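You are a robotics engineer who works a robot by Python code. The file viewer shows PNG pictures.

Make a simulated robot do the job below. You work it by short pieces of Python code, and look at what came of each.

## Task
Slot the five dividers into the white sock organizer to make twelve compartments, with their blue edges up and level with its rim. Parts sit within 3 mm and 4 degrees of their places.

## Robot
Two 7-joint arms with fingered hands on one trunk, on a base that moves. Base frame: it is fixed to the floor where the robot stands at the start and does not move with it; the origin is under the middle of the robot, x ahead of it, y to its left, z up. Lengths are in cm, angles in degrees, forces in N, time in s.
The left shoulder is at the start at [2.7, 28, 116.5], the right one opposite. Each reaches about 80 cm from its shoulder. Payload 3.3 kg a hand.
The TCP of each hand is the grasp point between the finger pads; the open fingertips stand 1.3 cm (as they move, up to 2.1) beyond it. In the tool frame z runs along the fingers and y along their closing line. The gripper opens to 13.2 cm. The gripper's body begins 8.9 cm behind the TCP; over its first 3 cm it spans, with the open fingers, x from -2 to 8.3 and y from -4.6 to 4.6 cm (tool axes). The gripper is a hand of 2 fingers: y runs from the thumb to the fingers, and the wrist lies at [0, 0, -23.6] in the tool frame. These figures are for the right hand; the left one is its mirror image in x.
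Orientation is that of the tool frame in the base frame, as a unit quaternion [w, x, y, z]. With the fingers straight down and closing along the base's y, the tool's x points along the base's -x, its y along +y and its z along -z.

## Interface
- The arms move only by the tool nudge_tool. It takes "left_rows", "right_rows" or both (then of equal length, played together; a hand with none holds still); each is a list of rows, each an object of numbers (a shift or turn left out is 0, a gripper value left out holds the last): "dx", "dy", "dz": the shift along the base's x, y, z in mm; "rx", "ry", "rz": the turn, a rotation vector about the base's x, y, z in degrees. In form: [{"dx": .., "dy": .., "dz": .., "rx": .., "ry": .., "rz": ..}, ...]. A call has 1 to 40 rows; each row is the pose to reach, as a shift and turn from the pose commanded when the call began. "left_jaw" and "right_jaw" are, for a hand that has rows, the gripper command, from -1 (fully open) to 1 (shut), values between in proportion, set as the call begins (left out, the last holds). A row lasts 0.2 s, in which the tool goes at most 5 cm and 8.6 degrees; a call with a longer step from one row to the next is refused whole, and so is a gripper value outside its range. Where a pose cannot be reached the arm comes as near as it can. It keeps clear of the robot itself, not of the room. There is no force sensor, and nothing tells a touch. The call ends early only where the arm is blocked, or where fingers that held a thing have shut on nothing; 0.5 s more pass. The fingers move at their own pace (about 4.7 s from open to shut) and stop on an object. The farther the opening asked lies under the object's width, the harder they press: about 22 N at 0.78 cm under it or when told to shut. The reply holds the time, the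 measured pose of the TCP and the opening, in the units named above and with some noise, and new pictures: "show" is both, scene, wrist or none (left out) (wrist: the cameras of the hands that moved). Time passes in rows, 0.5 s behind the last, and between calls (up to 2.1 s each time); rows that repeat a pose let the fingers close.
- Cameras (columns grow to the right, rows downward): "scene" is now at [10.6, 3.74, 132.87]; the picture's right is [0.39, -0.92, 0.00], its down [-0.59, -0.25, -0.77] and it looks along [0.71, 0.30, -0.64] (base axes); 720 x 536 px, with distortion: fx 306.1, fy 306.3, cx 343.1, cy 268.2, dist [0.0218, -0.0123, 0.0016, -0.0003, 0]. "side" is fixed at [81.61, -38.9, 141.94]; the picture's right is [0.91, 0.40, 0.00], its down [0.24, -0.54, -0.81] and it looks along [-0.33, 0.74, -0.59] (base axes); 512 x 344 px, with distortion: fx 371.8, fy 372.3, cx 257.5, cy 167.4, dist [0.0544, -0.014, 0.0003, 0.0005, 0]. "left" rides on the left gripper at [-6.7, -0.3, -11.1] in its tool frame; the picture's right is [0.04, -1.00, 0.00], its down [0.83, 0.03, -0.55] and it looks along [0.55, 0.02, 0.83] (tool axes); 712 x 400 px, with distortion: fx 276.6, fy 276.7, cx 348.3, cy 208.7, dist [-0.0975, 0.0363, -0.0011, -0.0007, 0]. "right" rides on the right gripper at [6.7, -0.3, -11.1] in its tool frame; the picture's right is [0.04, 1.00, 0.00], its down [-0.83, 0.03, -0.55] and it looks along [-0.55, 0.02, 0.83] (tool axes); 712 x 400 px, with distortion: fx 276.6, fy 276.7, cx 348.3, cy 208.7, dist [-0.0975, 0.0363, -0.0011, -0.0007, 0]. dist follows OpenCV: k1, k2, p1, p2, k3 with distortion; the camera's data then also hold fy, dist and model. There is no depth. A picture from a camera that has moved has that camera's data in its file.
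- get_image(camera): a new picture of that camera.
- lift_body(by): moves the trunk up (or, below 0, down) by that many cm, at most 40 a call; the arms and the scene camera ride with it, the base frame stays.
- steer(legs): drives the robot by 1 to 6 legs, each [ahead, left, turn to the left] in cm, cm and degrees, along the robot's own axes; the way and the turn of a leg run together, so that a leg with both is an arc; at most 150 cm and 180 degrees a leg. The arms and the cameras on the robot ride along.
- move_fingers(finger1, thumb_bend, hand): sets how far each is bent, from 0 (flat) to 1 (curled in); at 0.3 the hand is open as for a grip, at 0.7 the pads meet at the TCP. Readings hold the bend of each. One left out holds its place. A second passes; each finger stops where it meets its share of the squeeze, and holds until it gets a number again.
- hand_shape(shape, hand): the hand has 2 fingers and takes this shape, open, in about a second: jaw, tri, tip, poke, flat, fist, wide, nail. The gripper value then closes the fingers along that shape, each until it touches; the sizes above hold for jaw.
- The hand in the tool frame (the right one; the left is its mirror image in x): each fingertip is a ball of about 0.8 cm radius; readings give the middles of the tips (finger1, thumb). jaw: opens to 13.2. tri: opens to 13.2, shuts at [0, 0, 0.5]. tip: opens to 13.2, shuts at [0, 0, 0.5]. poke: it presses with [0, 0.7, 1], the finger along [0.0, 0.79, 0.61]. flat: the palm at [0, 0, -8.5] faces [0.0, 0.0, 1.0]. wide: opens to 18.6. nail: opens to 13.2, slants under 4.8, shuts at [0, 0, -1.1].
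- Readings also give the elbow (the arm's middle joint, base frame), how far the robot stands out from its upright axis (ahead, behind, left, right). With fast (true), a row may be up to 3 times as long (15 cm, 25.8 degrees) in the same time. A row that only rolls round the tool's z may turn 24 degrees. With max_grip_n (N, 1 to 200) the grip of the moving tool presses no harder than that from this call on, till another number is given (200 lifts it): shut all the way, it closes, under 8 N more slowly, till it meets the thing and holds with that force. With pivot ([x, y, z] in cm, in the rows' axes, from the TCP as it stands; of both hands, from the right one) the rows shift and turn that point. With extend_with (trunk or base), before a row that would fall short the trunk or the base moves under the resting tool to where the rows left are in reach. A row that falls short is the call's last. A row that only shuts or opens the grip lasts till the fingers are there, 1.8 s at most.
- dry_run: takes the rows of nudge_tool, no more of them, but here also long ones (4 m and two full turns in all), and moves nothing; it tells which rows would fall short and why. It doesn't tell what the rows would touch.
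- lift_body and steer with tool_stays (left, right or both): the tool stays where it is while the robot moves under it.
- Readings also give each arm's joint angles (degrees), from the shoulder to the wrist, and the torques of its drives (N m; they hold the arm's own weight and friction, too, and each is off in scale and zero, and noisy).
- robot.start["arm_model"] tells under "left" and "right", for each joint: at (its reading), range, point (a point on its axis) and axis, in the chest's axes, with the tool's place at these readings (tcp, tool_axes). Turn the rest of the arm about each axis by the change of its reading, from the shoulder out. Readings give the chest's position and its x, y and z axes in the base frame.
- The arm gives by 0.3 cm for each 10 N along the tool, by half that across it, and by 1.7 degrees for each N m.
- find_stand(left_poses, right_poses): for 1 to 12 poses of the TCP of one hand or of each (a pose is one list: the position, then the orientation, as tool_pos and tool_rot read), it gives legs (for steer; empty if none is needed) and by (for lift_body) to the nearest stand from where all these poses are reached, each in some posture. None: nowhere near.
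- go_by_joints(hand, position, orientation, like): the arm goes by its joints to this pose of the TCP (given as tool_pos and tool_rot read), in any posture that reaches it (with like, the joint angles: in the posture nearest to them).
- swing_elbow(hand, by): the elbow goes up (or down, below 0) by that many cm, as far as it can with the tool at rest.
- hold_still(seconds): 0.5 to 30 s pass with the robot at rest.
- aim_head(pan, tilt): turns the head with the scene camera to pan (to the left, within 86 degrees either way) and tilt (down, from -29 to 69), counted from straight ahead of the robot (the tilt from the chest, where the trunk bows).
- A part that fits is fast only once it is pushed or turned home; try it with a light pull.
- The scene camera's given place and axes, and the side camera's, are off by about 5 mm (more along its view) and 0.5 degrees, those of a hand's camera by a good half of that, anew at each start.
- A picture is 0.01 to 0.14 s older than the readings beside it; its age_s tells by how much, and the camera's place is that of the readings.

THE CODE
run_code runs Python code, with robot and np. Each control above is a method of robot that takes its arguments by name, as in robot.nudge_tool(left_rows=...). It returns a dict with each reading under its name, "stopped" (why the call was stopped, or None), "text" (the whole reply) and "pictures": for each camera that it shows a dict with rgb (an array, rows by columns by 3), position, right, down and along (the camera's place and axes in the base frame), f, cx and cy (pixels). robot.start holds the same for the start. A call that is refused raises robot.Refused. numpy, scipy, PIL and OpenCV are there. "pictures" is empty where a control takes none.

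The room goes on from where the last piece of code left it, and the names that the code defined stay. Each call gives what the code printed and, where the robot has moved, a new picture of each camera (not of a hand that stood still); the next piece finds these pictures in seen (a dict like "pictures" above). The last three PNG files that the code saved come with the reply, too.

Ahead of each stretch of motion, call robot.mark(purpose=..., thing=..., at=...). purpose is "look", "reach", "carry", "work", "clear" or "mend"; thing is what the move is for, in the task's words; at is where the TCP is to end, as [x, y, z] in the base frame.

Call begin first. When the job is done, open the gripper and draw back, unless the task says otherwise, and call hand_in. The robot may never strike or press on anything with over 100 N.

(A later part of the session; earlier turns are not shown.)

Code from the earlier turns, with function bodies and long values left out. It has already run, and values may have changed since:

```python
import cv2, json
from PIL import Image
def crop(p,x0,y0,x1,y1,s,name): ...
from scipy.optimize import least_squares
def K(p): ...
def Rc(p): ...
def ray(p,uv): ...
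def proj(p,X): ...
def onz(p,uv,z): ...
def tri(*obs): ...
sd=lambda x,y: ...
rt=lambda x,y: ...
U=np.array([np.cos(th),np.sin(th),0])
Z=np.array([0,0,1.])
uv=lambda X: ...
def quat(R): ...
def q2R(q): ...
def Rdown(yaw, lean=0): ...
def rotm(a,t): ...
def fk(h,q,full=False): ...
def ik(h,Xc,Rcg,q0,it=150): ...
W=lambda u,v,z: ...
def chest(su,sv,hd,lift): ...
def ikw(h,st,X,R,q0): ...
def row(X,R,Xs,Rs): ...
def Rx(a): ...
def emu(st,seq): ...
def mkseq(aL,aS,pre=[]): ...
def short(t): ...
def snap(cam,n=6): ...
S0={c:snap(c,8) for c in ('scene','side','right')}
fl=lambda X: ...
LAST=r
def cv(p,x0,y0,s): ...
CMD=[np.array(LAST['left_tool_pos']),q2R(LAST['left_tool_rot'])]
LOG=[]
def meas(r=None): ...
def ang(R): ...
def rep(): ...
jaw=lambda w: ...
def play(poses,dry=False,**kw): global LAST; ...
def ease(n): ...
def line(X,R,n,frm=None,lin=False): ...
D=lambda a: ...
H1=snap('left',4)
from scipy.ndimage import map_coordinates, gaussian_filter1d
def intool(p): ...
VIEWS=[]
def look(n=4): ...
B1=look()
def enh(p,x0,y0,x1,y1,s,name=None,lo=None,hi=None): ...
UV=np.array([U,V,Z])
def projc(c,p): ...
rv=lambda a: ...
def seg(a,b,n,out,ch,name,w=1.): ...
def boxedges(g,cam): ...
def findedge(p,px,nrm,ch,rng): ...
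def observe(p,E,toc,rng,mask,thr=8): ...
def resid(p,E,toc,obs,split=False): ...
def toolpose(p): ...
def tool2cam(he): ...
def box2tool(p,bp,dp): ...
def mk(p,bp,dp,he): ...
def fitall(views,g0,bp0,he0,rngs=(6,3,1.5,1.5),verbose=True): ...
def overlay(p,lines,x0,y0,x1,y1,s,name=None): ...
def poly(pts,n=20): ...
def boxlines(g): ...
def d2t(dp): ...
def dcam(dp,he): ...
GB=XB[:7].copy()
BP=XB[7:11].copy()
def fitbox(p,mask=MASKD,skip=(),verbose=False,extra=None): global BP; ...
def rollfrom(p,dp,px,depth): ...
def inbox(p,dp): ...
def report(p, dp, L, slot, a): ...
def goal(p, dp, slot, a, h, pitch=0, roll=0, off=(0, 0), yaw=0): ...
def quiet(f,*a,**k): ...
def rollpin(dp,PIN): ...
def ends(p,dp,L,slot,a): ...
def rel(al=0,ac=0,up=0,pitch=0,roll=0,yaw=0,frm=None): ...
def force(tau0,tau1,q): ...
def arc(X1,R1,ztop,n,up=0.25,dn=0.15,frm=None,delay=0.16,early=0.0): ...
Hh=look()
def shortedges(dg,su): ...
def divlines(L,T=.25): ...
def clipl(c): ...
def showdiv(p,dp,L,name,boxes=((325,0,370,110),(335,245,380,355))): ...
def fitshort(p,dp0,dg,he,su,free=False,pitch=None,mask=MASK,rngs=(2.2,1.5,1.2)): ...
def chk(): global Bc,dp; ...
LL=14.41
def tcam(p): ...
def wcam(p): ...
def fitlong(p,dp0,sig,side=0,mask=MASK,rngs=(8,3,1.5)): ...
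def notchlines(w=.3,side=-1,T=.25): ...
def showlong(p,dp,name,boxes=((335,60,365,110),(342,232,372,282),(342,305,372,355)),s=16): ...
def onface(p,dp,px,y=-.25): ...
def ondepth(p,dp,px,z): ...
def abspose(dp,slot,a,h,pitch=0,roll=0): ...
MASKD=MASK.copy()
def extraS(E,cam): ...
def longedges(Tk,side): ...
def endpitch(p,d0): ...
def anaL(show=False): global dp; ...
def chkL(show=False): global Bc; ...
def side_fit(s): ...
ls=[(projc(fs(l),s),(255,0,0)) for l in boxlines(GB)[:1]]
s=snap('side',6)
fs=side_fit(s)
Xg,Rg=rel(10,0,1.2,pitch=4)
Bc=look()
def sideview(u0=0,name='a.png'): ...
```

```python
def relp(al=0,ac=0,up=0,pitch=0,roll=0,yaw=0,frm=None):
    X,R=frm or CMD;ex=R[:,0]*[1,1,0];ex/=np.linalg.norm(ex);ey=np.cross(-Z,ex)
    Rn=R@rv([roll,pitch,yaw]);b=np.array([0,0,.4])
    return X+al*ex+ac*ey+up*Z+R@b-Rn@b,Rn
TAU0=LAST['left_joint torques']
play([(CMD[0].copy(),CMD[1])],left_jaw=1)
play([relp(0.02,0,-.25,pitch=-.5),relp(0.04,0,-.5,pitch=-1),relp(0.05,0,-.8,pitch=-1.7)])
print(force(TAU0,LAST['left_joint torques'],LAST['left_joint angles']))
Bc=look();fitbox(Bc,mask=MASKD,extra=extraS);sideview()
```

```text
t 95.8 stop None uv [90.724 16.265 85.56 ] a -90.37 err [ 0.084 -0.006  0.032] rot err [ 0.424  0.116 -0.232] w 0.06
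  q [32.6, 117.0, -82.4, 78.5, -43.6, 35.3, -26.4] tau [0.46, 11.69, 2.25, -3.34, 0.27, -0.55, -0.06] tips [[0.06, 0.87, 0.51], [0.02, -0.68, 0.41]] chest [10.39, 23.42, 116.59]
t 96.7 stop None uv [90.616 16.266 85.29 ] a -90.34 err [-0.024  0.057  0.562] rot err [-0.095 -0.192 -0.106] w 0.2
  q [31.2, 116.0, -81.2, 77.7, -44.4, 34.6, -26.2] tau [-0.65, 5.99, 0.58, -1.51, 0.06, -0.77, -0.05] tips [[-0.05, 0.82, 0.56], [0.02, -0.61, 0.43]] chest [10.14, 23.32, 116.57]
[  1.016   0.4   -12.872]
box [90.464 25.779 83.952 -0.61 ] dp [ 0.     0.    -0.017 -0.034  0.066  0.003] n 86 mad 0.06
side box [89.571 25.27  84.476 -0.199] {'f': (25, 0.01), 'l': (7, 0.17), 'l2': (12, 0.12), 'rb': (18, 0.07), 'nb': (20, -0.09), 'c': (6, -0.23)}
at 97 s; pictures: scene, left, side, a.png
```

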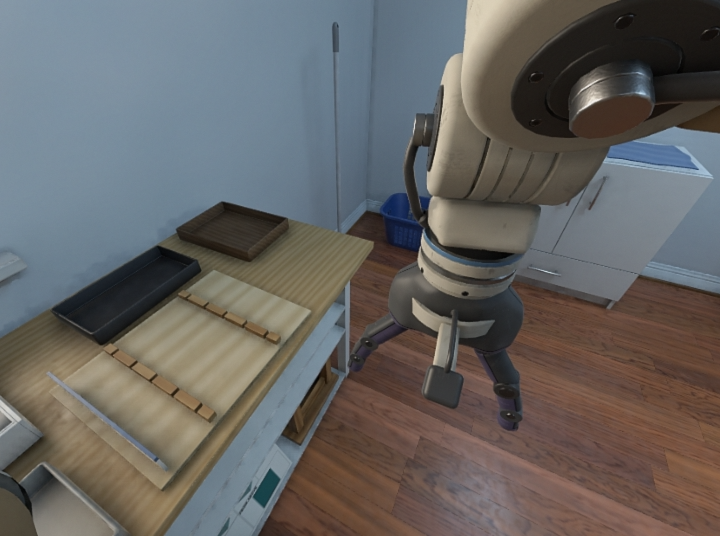

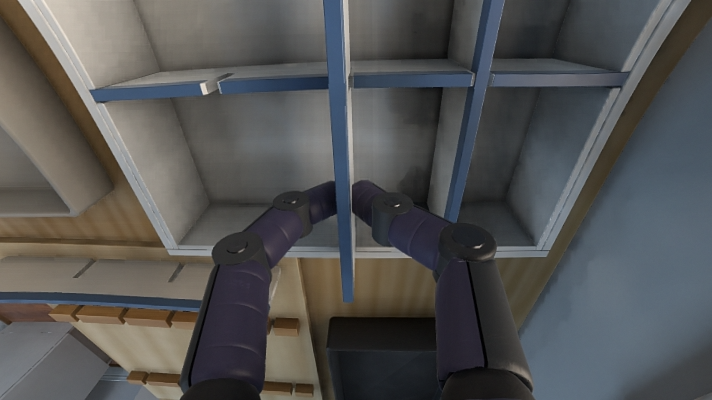

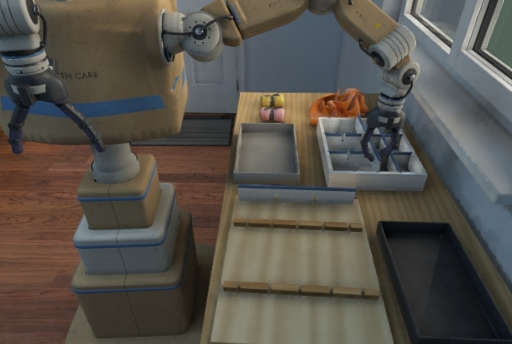

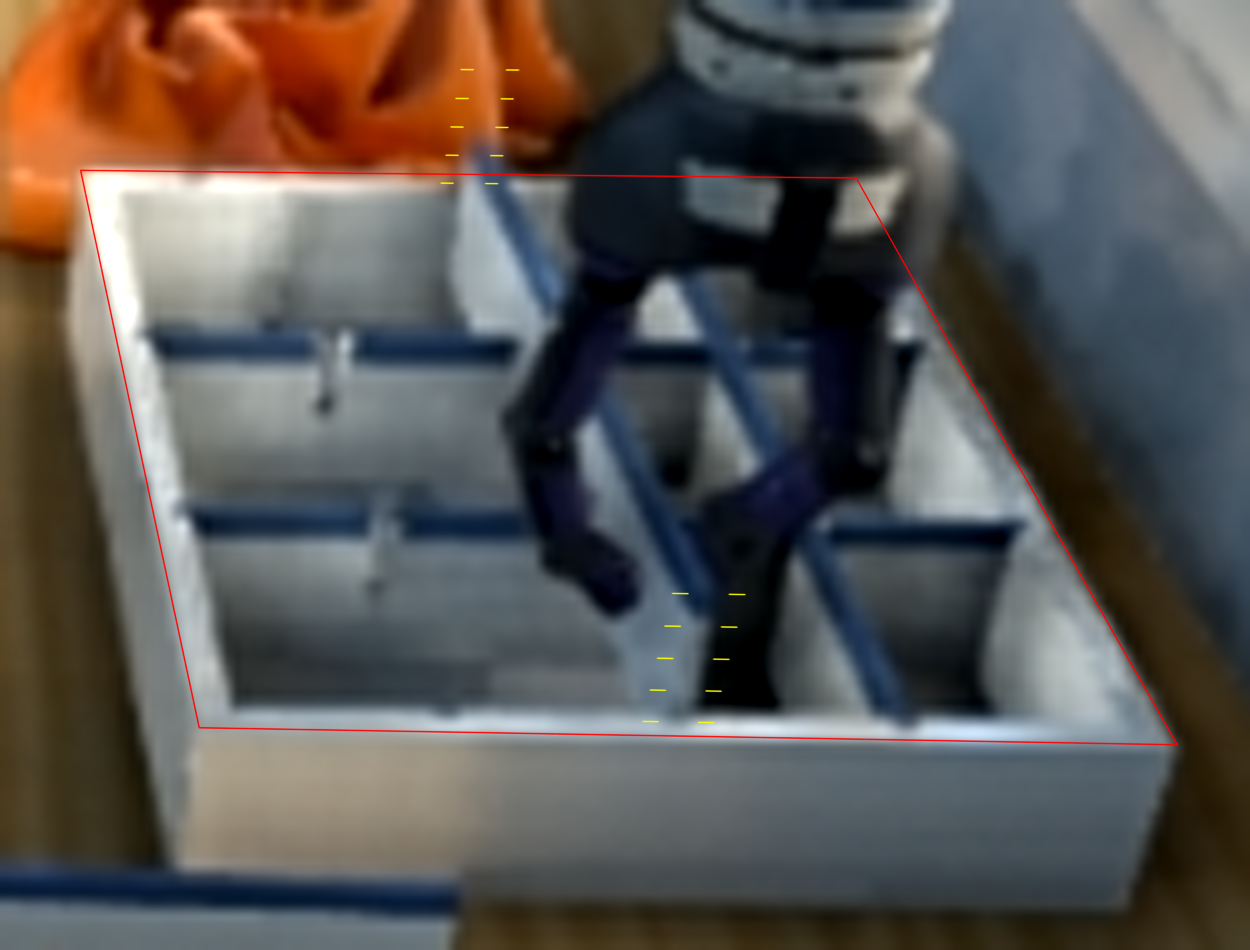

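```python
def rectify(p,P0,ex,ez,x0,x1,z0,z1,s=120):
    q=wcam(p);xs=np.arange(x0,x1,1/s);zs=np.arange(z0,z1,1/s);XX,ZZ=np.meshgrid(xs,zs)
    Q=P0+XX.reshape(-1,1)*ex+ZZ.reshape(-1,1)*ez;px=projc((Q-q['position'])@Rc(q).T,q).astype(np.float32).reshape(*XX.shape,2)
    im=cv2.remap(p['f32'],px[...,0],px[...,1],cv2.INTER_CUBIC);g=im.mean(2);lo,hi=np.percentile(g,[1,99.5])
    im=np.clip((im-lo)/(hi-lo)*255,0,255).astype(np.uint8)
    for z in range(6):cv2.line(im,(0,int((z-z0)*s)),(20,int((z-z0)*s)),(255,0,0),1)
    return im
ims=[]
P0=onz(*cv(wcam(Hh),200,0,3)(400,1062),83.96);ims.append(rectify(Hh,P0,D(178.2),-Z,-1,2,-.5,6))
P0=onz(*cv(wcam(H1),200,0,3)(727,1016),84.03);ims.append(rectify(H1,P0,D(-1.8),-Z,-1,2,-.5,6))
P0=onz(*cv(wcam(B1),480,0,5)(237,266),83.96);ims.append(rectify(B1,P0,D(178.2),-Z,-1,2,-.5,6))
P0=onz(*cv(wcam(B1),480,0,5)(838,122),83.96);ims.append(rectify(B1,P0,D(267.8),-Z,-1,2,-.5,6))
Image.fromarray(np.hstack(ims)).save('a.png')
Image.fromarray(np.hstack([enh(VIEWS[-2],325,205,375,310,10),enh(VIEWS[-1],325,205,375,310,10)])).save('b.png')
```

```text
Traceback (most recent call last):
  File "code75", line 11, in <module>
    P0=onz(*cv(wcam(H1),200,0,3)(727,1016),84.03);ims.append(rectify(H1,P0,D(-1.8),-Z,-1,2,-.5,6))
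               ~~~~^^^^
  File "code48", line 6, in wcam
    X,R=toolpose(p);q=dict(p);q['position']=X+R@(CPt+HE[:3]);q['right'],q['down'],q['along']=CRt@rv(HE[3:]).T@R.T;return q
        ~~~~~~~~^^^
  File "code21", line 66, in toolpose
    return (Xt+p['tcp'][0])/2,Rot.from_matrix([Rt,p['tcp'][1]]).mean().as_matrix()
               ~^^^^^^^
KeyError: 'tcp'
at 97 s; pictures: none, as the robot has not moved
```

```python
H1['tcp']=meas(LOG[0][2]);ims=ims[:1]
P0=onz(*cv(wcam(H1),200,0,3)(727,1016),84.03);ims.append(rectify(H1,P0,D(-1.8),-Z,-1,2,-.5,6))
P0=onz(*cv(wcam(B1),480,0,5)(237,266),83.96);ims.append(rectify(B1,P0,D(178.2),-Z,-1,2,-.5,6))
P0=onz(*cv(wcam(B1),480,0,5)(838,122),83.96);ims.append(rectify(B1,P0,D(267.8),-Z,-1,2,-.5,6))
Image.fromarray(np.hstack(ims)).save('a.png')
Image.fromarray(np.hstack([enh(VIEWS[-2],325,205,375,310,10),enh(VIEWS[-1],325,205,375,310,10)])).save('b.png')
```

```text
at 97 s; pictures: a.png, b.png
```

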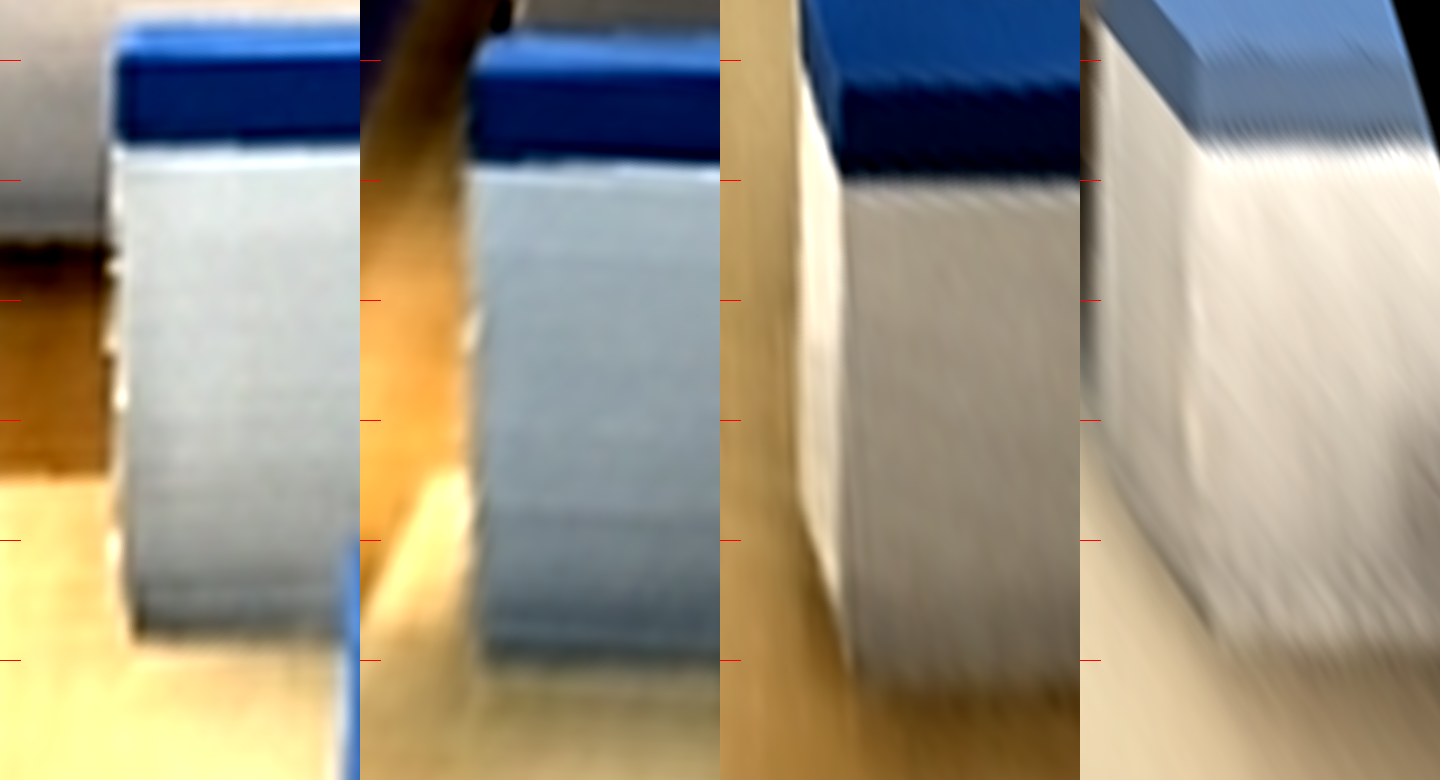

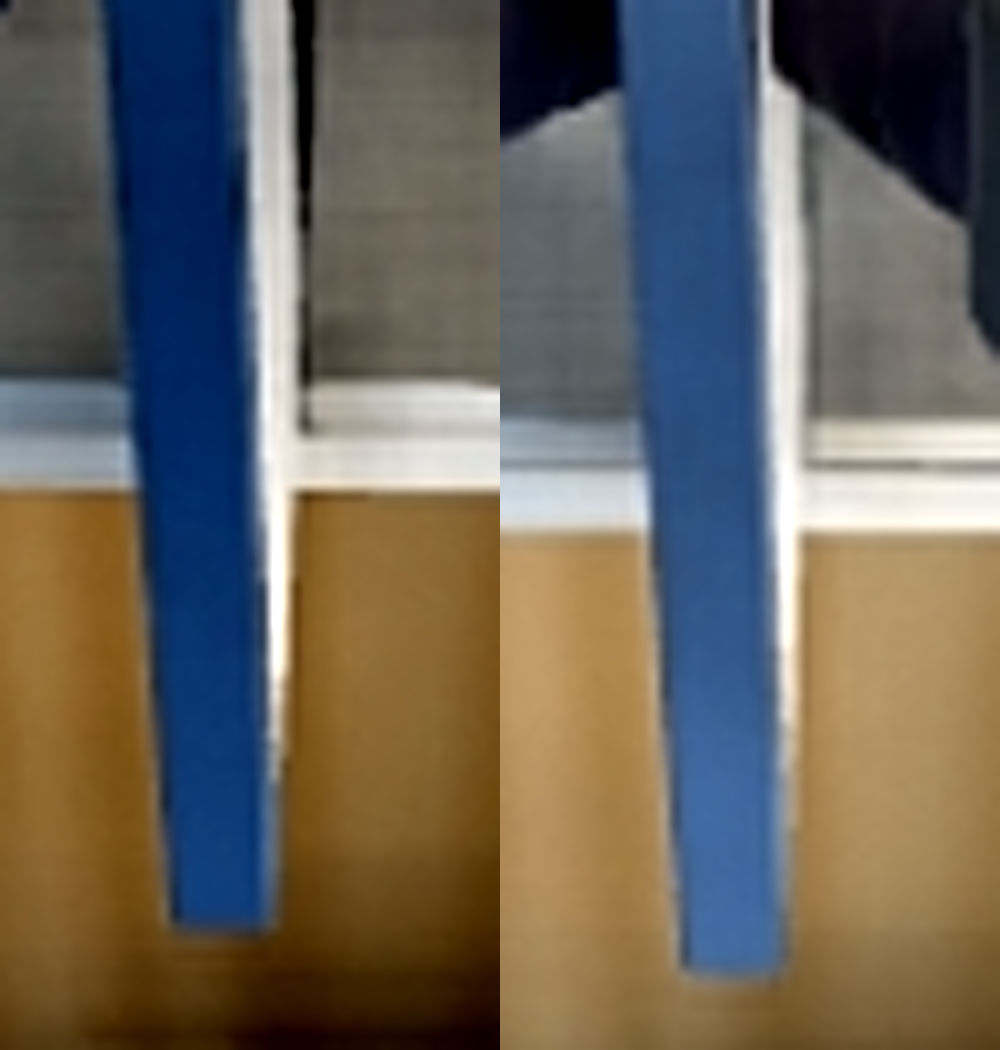

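```python
play([relp(-.1,-.03,-.15),relp(-.18,-.03,-.4)])
print(force(TAU0,LAST['left_joint torques'],LAST['left_joint angles']))
Bc=look();fitbox(Bc,mask=MASKD,extra=extraS);sideview()
```

```text
t 97.4 stop None uv [90.503 16.334 85.25 ] a -90.34 err [-0.167 -0.055  0.922] rot err [-0.19  -0.255 -0.102] w 0.27
  q [31.4, 115.7, -81.9, 77.3, -43.9, 34.9, -26.4] tau [-1.35, 5.57, -2.2, -1.57, -0.79, -1.45, -0.14] tips [[0.04, 0.83, 0.53], [0.02, -0.61, 0.43]] chest [10.14, 23.17, 116.39]
[  1.856   4.503 -17.332]
box [90.404 25.814 84.019 -0.616] dp [-0.    -0.001  0.007  0.016  0.034  0.004] n 87 mad 0.05
side box [89.581 25.282 84.462 -0.218] {'f': (25, 0.01), 'l': (7, 0.26), 'l2': (12, 0.09), 'rb': (18, 0.06), 'nb': (20, -0.1), 'c': (6, -0.24)}
at 97 s; pictures: scene, side, a.png
```

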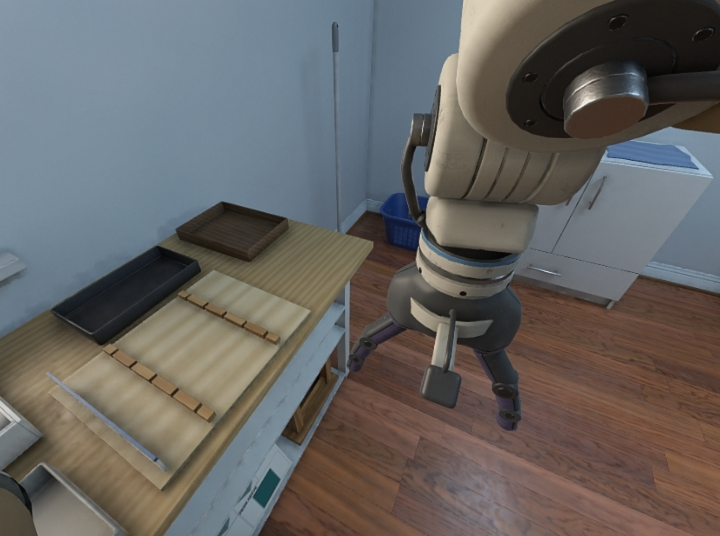

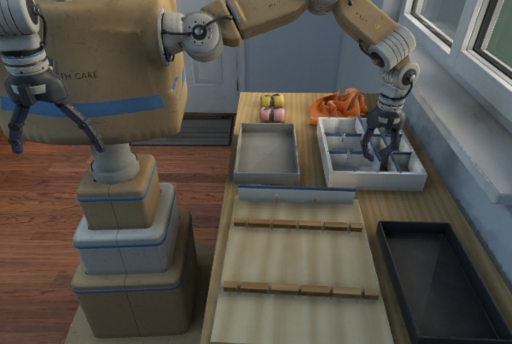

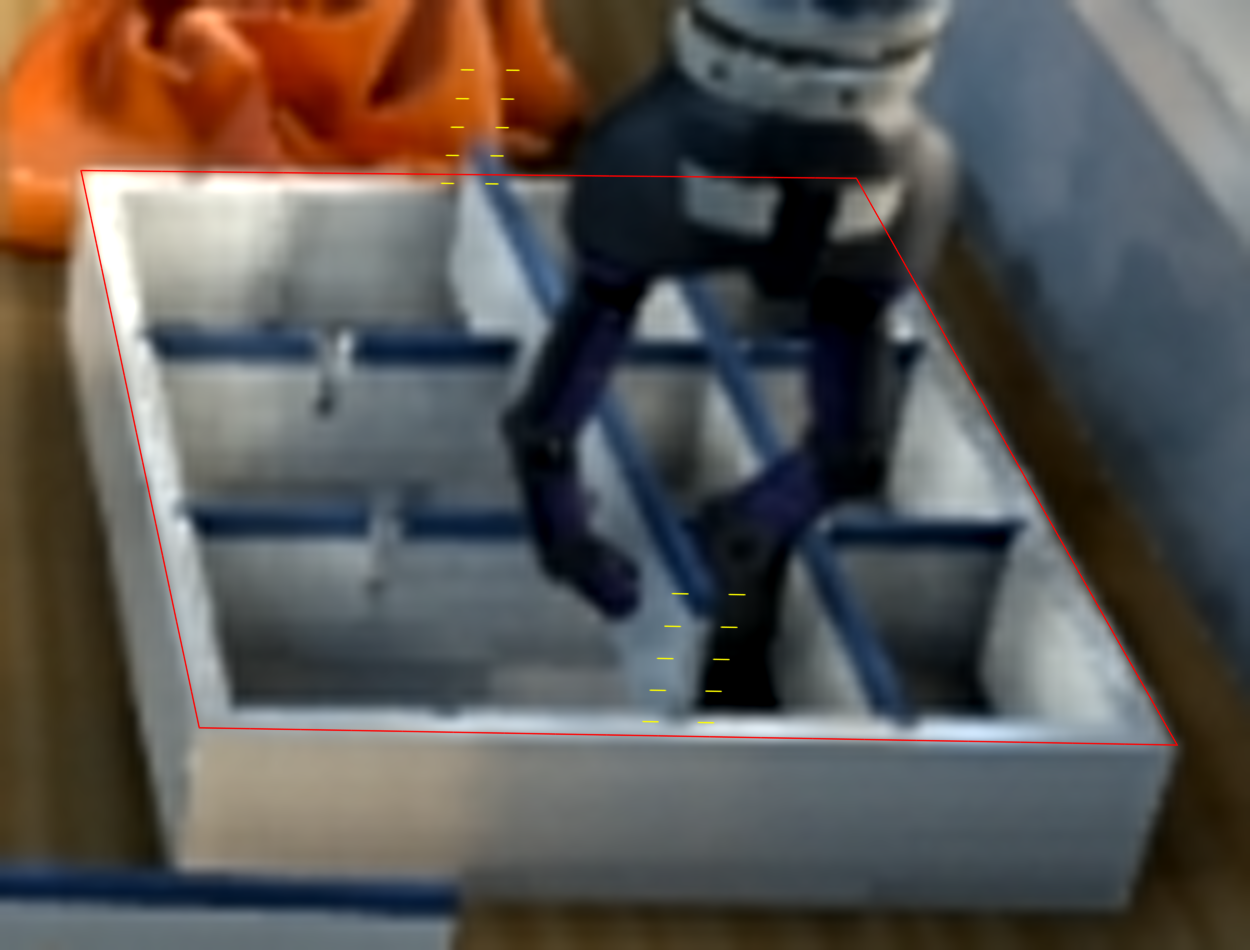

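```python
def endheight(p,col,r0,r1,yv=-14.08):
    g=p['f32'][r0:r1,col-2:col+3,0].mean(1);gi=gaussian_filter1d(np.interp(np.arange(0,len(g)-1,.05),np.arange(len(g)),g),12,order=1)
    rw=r0+gi.argmax()*.05;o,d=ray(tcam(p),(col,rw));M,t=p['b2t'];o=M.T@(o-t);d=M.T@d
    return round(rw,2),o+d*(yv-o[1])/d[1]
for p in VIEWS[-3:]:print(endheight(p,348,285,320))
Image.fromarray(np.hstack([enh(p,320,45,380,105,8) for p in VIEWS[-3:]])).save('a.png')
Image.fromarray(np.vstack([np.hstack([enh(B1,487,38,542,68,14),enh(B1,578,15,633,45,14)]),np.hstack([enh(B1,560,162,615,192,14),enh(Hh,325,302,380,332,14)])])).save('b.png')
```

```text
(np.float64(297.3), array([  0.1  , -14.08 ,   3.982]))
(np.float64(302.0), array([  0.058, -14.08 ,   3.983]))
(np.float64(304.85), array([  0.094, -14.08 ,   3.98 ]))
at 97 s; pictures: a.png, b.png
```

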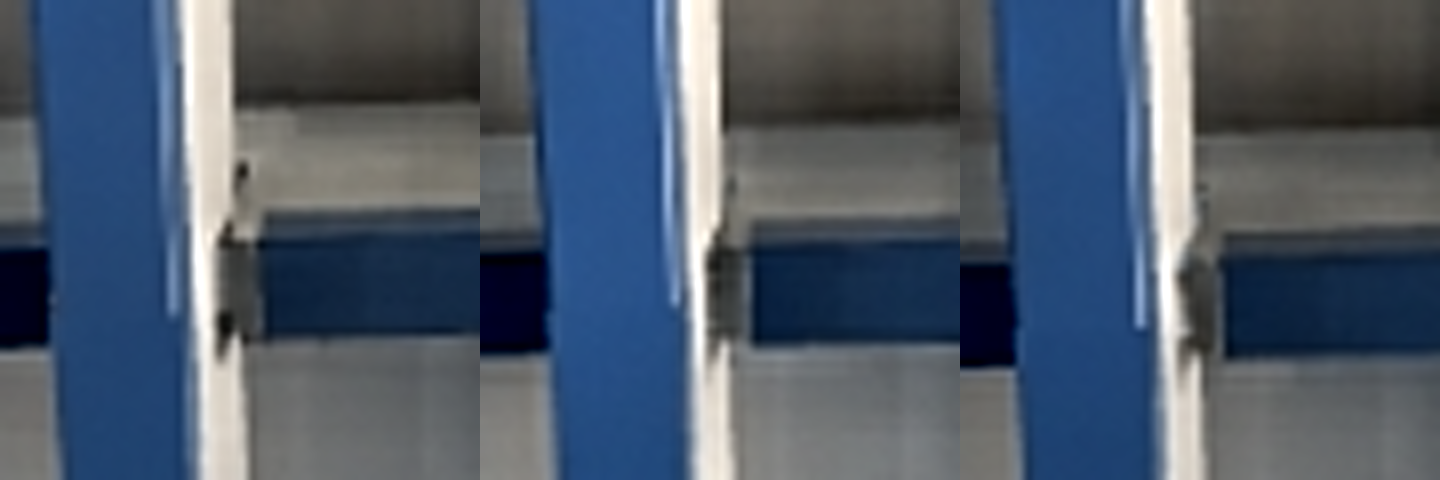

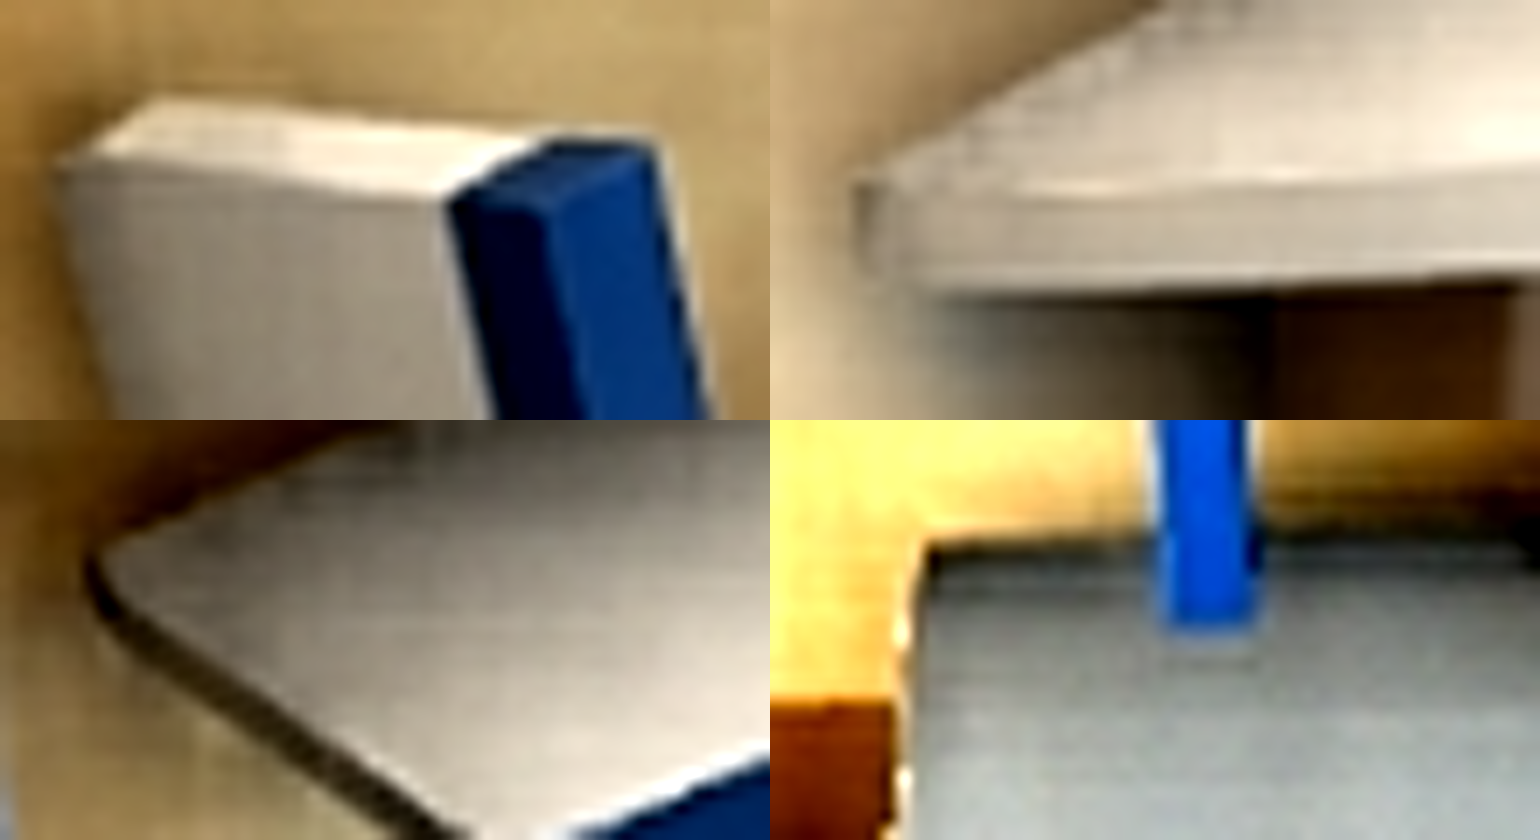

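```python
play([relp(-.08,-.02,-.25),relp(-.15,-.02,-.55)])
print(force(TAU0,LAST['left_joint torques'],LAST['left_joint angles']))
Bc=look();fitbox(Bc,mask=MASKD,extra=extraS);print(endheight(Bc,348,285,325));sideview()
```

```text
t 98.1 stop None uv [90.584 16.452 84.68 ] a -90.34 err [-0.106 -0.087  0.902] rot err [-0.158 -0.096 -0.105] w 0.26
  q [31.9, 115.0, -82.9, 77.0, -43.2, 34.6, -26.3] tau [-1.56, 5.85, -1.61, -1.52, -0.68, -1.82, -0.06] tips [[0.04, 0.83, 0.53], [0.02, -0.61, 0.43]] chest [10.16, 23.19, 116.39]
[  2.262   4.073 -16.886]
box [90.411 25.827 83.999 -0.552] dp [ 0.    -0.001 -0.     0.015 -0.026  0.002] n 90 mad 0.04
(np.float64(315.45), array([  0.147, -14.08 ,   3.885]))
side box [89.591 25.293 84.449 -0.255] {'f': (26, -0.01), 'l': (5, 0.26), 'l2': (12, 0.08), 'rb': (18, 0.09), 'nb': (20, -0.12), 'c': (6, -0.25)}
at 98 s; pictures: scene, left, side, a.png
```

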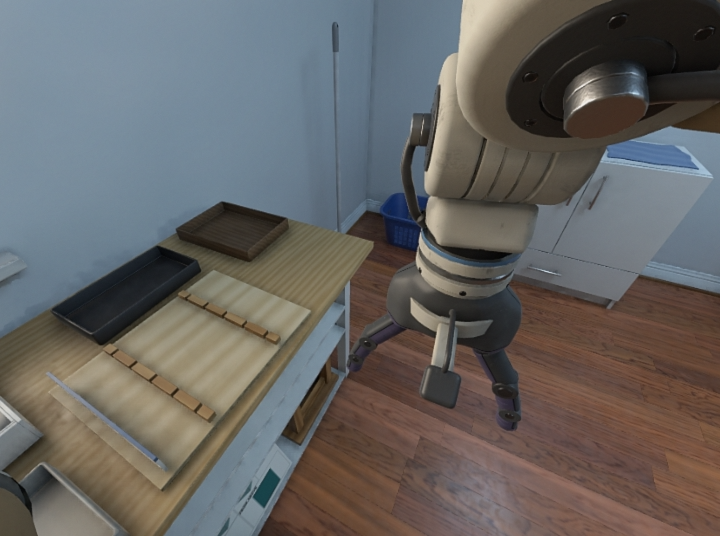

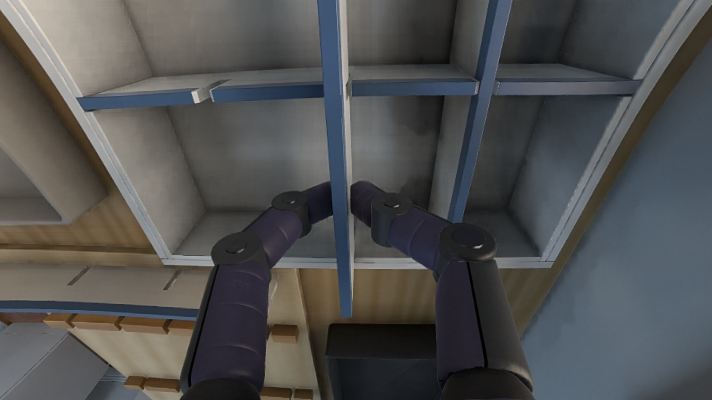

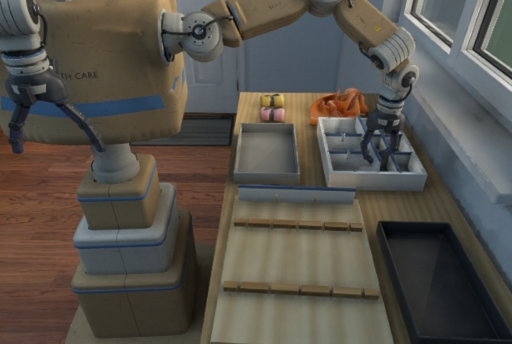

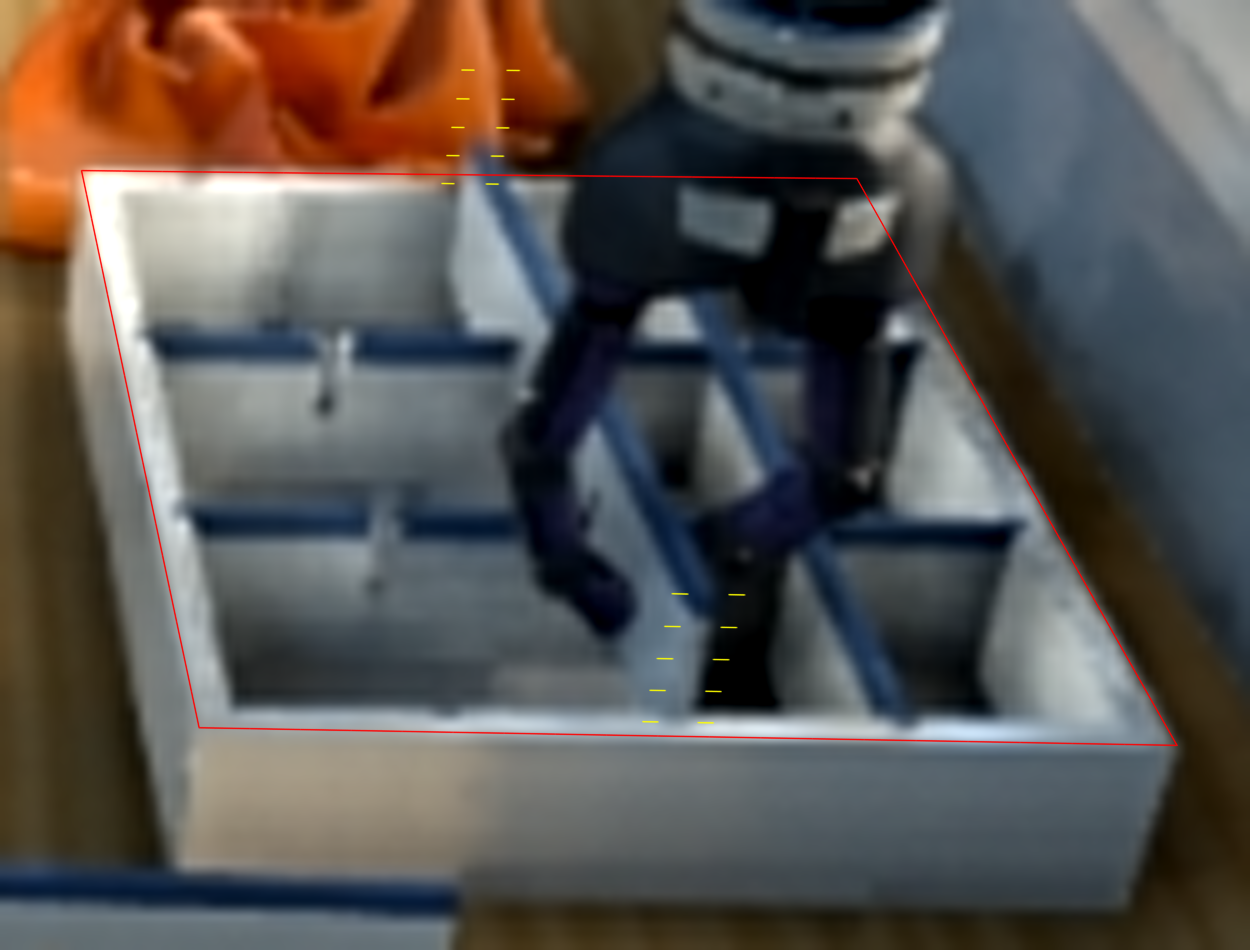

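```python
play([relp(.15,.03,.45),relp(.3,.05,.85)])
play([(CMD[0].copy(),CMD[1])],left_jaw=jaw(1.8))
Xg=W(90.43,25.8,0)+12.6*D(269.42)+89.6*Z-W(-.08,.1,.12)+0.03*U
play(line(Xg,Rx(269.5)@rv([0,2,0]),6))
play([(CMD[0].copy(),CMD[1])],left_jaw=1)
TAU0=LAST['left_joint torques']
Bc=look();fitbox(Bc,mask=MASKD,extra=extraS)
M,t=Bc['b2t'];print('top in tool',M@[0,-12.6,3.85]+t)
crop(Bc,230,100,480,300,5,'b.png');sideview()
```

```text
t 98.8 stop None uv [90.712 16.367 84.71 ] a -90.25 err [0.072 0.128 0.082] rot err [ 0.288  0.065 -0.024] w 0.22
  q [31.3, 115.4, -81.8, 77.7, -44.0, 34.2, -26.0] tau [0.9, 10.71, 3.12, -2.99, 0.81, -0.53, -0.06] tips [[0.04, 0.83, 0.53], [0.02, -0.61, 0.43]] chest [10.31, 23.34, 116.62]
t 99.9 stop None uv [90.523 16.251 84.69 ] a -90.50 err [-0.117  0.011  0.062] rot err [-0.004 -0.13  -0.268] w 1.83
  q [31.5, 115.6, -81.8, 78.2, -43.9, 33.9, -25.8] tau [0.06, 10.73, 2.2, -3.13, -0.09, 0.04, -0.1] tips [[-0.04, 1.62, 0.5], [-0.07, -1.74, 0.43]] chest [10.36, 23.29, 116.49]
t 101.8 stop None uv [90.256 13.137 89.46 ] a -90.39 err [-0.156  0.037 -0.02 ] rot err [ 0.061 -0.201  0.119] w 1.82
  q [29.4, 120.9, -69.5, 84.1, -52.0, 31.1, -23.5] tau [0.95, 10.78, 2.78, -2.76, 0.07, -0.04, -0.09] tips [[-0.04, 1.62, 0.5], [-0.07, -1.74, 0.43]] chest [10.36, 23.4, 116.38]
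t 103.1 stop None uv [90.279 13.139 89.46 ] a -90.39 err [-0.134  0.038 -0.02 ] rot err [ 0.124 -0.297  0.121] w 0.02
  q [29.4, 120.9, -69.5, 84.1, -51.9, 31.0, -23.5] tau [0.84, 10.57, 2.77, -2.6, -0.01, -0.06, -0.1] tips [[0.11, 0.46, 0.49], [0.05, -0.5, 0.39]] chest [10.36, 23.4, 116.38]
box [90.464 25.81  84.005 -0.614] dp [-0.    -0.001  0.002  0.023  0.019  0.002] n 120 mad 0.08
top in tool [-0.099 -0.013  1.646]
side box [89.598 25.321 84.436 -0.208] {'f': (24, -0.01), 'l': (7, 0.29), 'l2': (12, 0.06), 'rb': (19, 0.13), 'nb': (20, -0.14), 'c': (6, -0.25)}
at 103 s; pictures: scene, left, side, b.png, a.png
```

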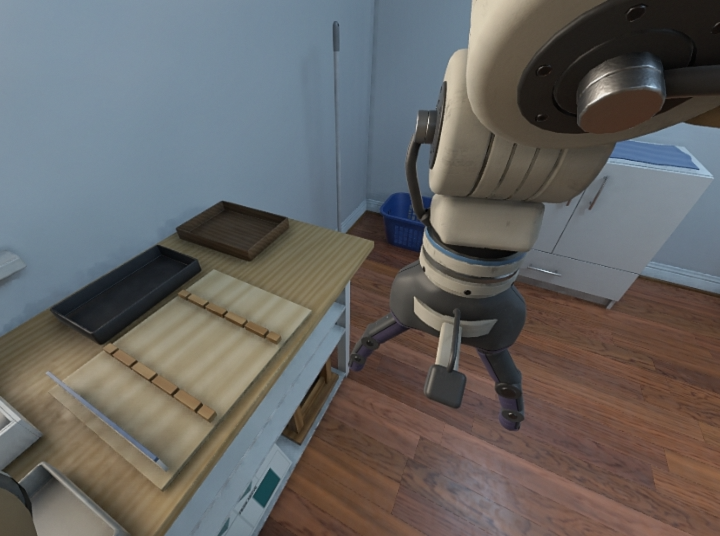

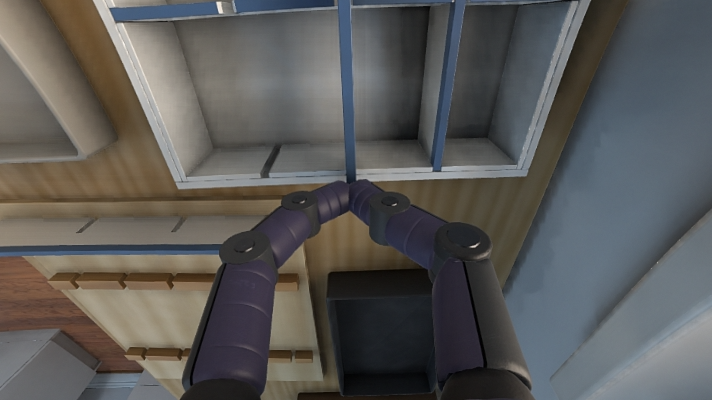

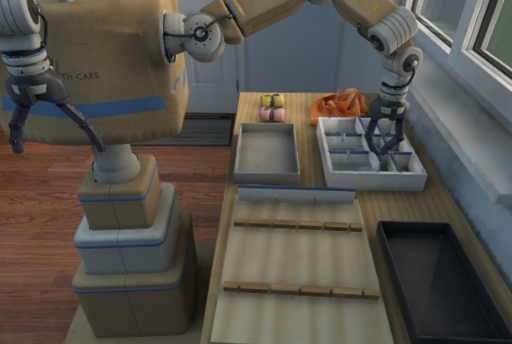

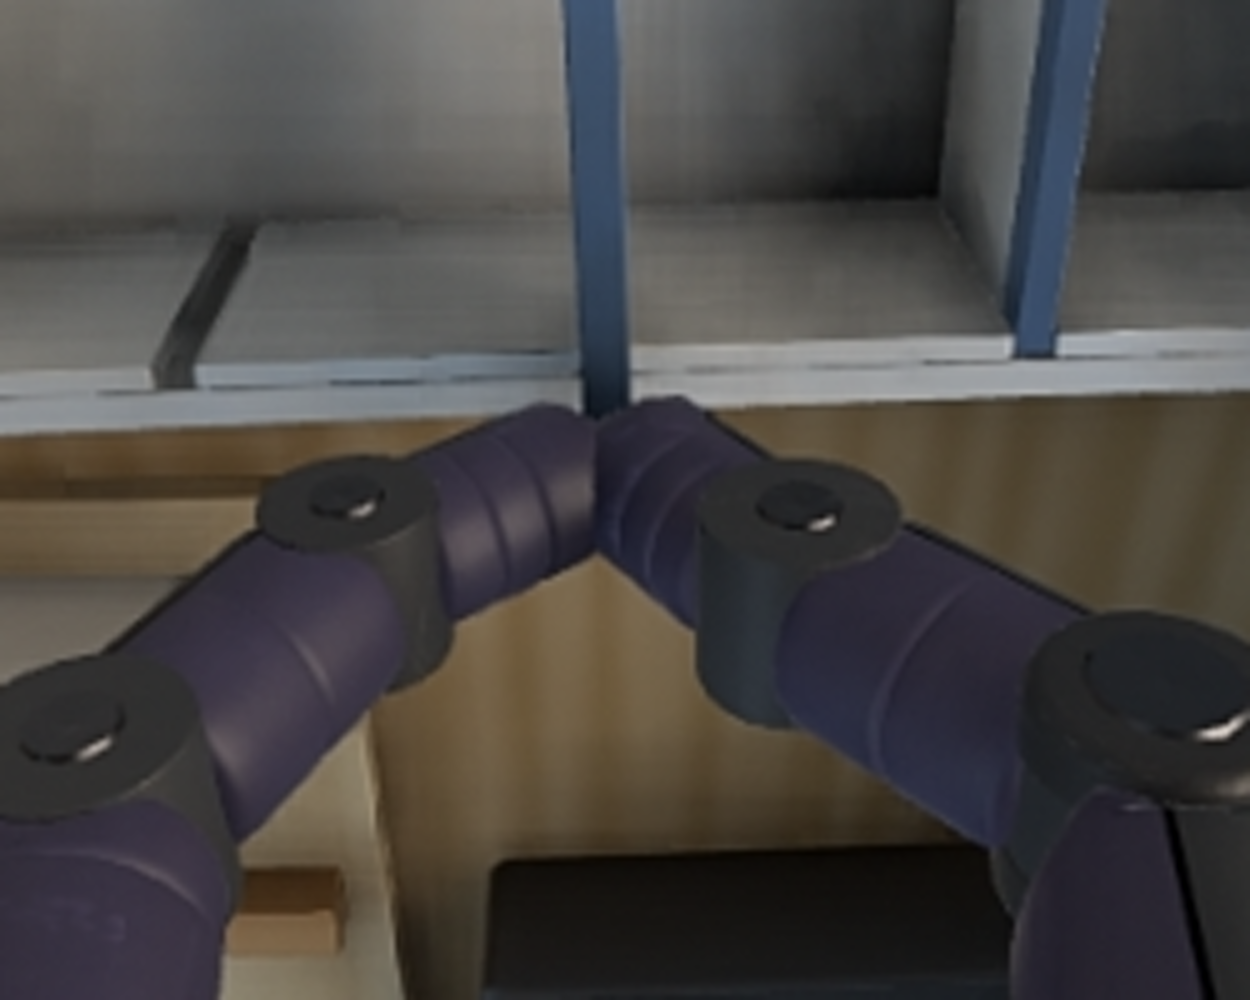

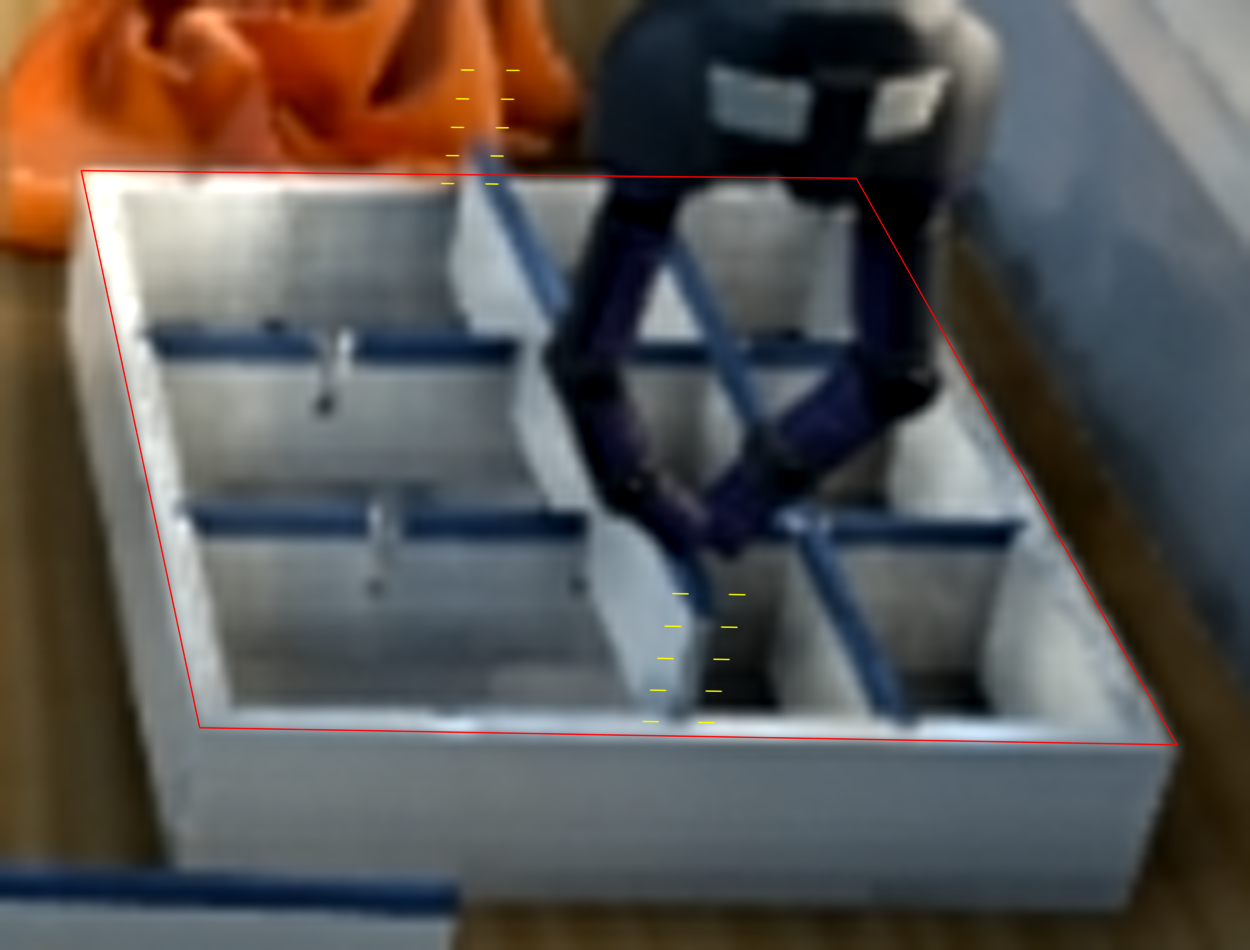

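```python
play([relp(0,0,-.5),relp(-.03,0,-.9),relp(-.08,0,-1.3),relp(-.13,0,-1.65),relp(-.18,0,-1.95)])
print(force(TAU0,LAST['left_joint torques'],LAST['left_joint angles']))
Bc=look();fitbox(Bc,mask=MASKD,extra=extraS)
M,t=Bc['b2t'];print('top in tool',M@[0,-12.6,3.85]+t)
sideview()
```

```text
t 104.5 stop None uv [90.365 13.06  88.38 ] a -90.40 err [-0.049 -0.221  0.85 ] rot err [-0.195 -0.646  0.127] w 0.25
  q [30.5, 119.4, -71.9, 83.3, -50.0, 30.1, -23.4] tau [-2.02, 3.92, -2.23, -0.4, -1.12, -0.88, -0.1] tips [[-0.05, 0.49, 0.25], [-0.02, -0.64, 0.29]] chest [10.1, 23.08, 116.43]
[  1.369   4.28  -20.797]
box [90.531 25.663 84.009 -0.595] dp [-0.002  0.     0.003  0.018  0.001  0.001] n 110 mad 0.07
top in tool [0.002 0.025 0.609]
side box [89.581 25.273 84.473 -0.237] {'f': (22, 0.0), 'l': (3, 0.3), 'l2': (12, 0.11), 'rb': (19, 0.08), 'nb': (20, -0.11), 'c': (6, -0.22)}
at 105 s; pictures: scene, left, side, a.png
```

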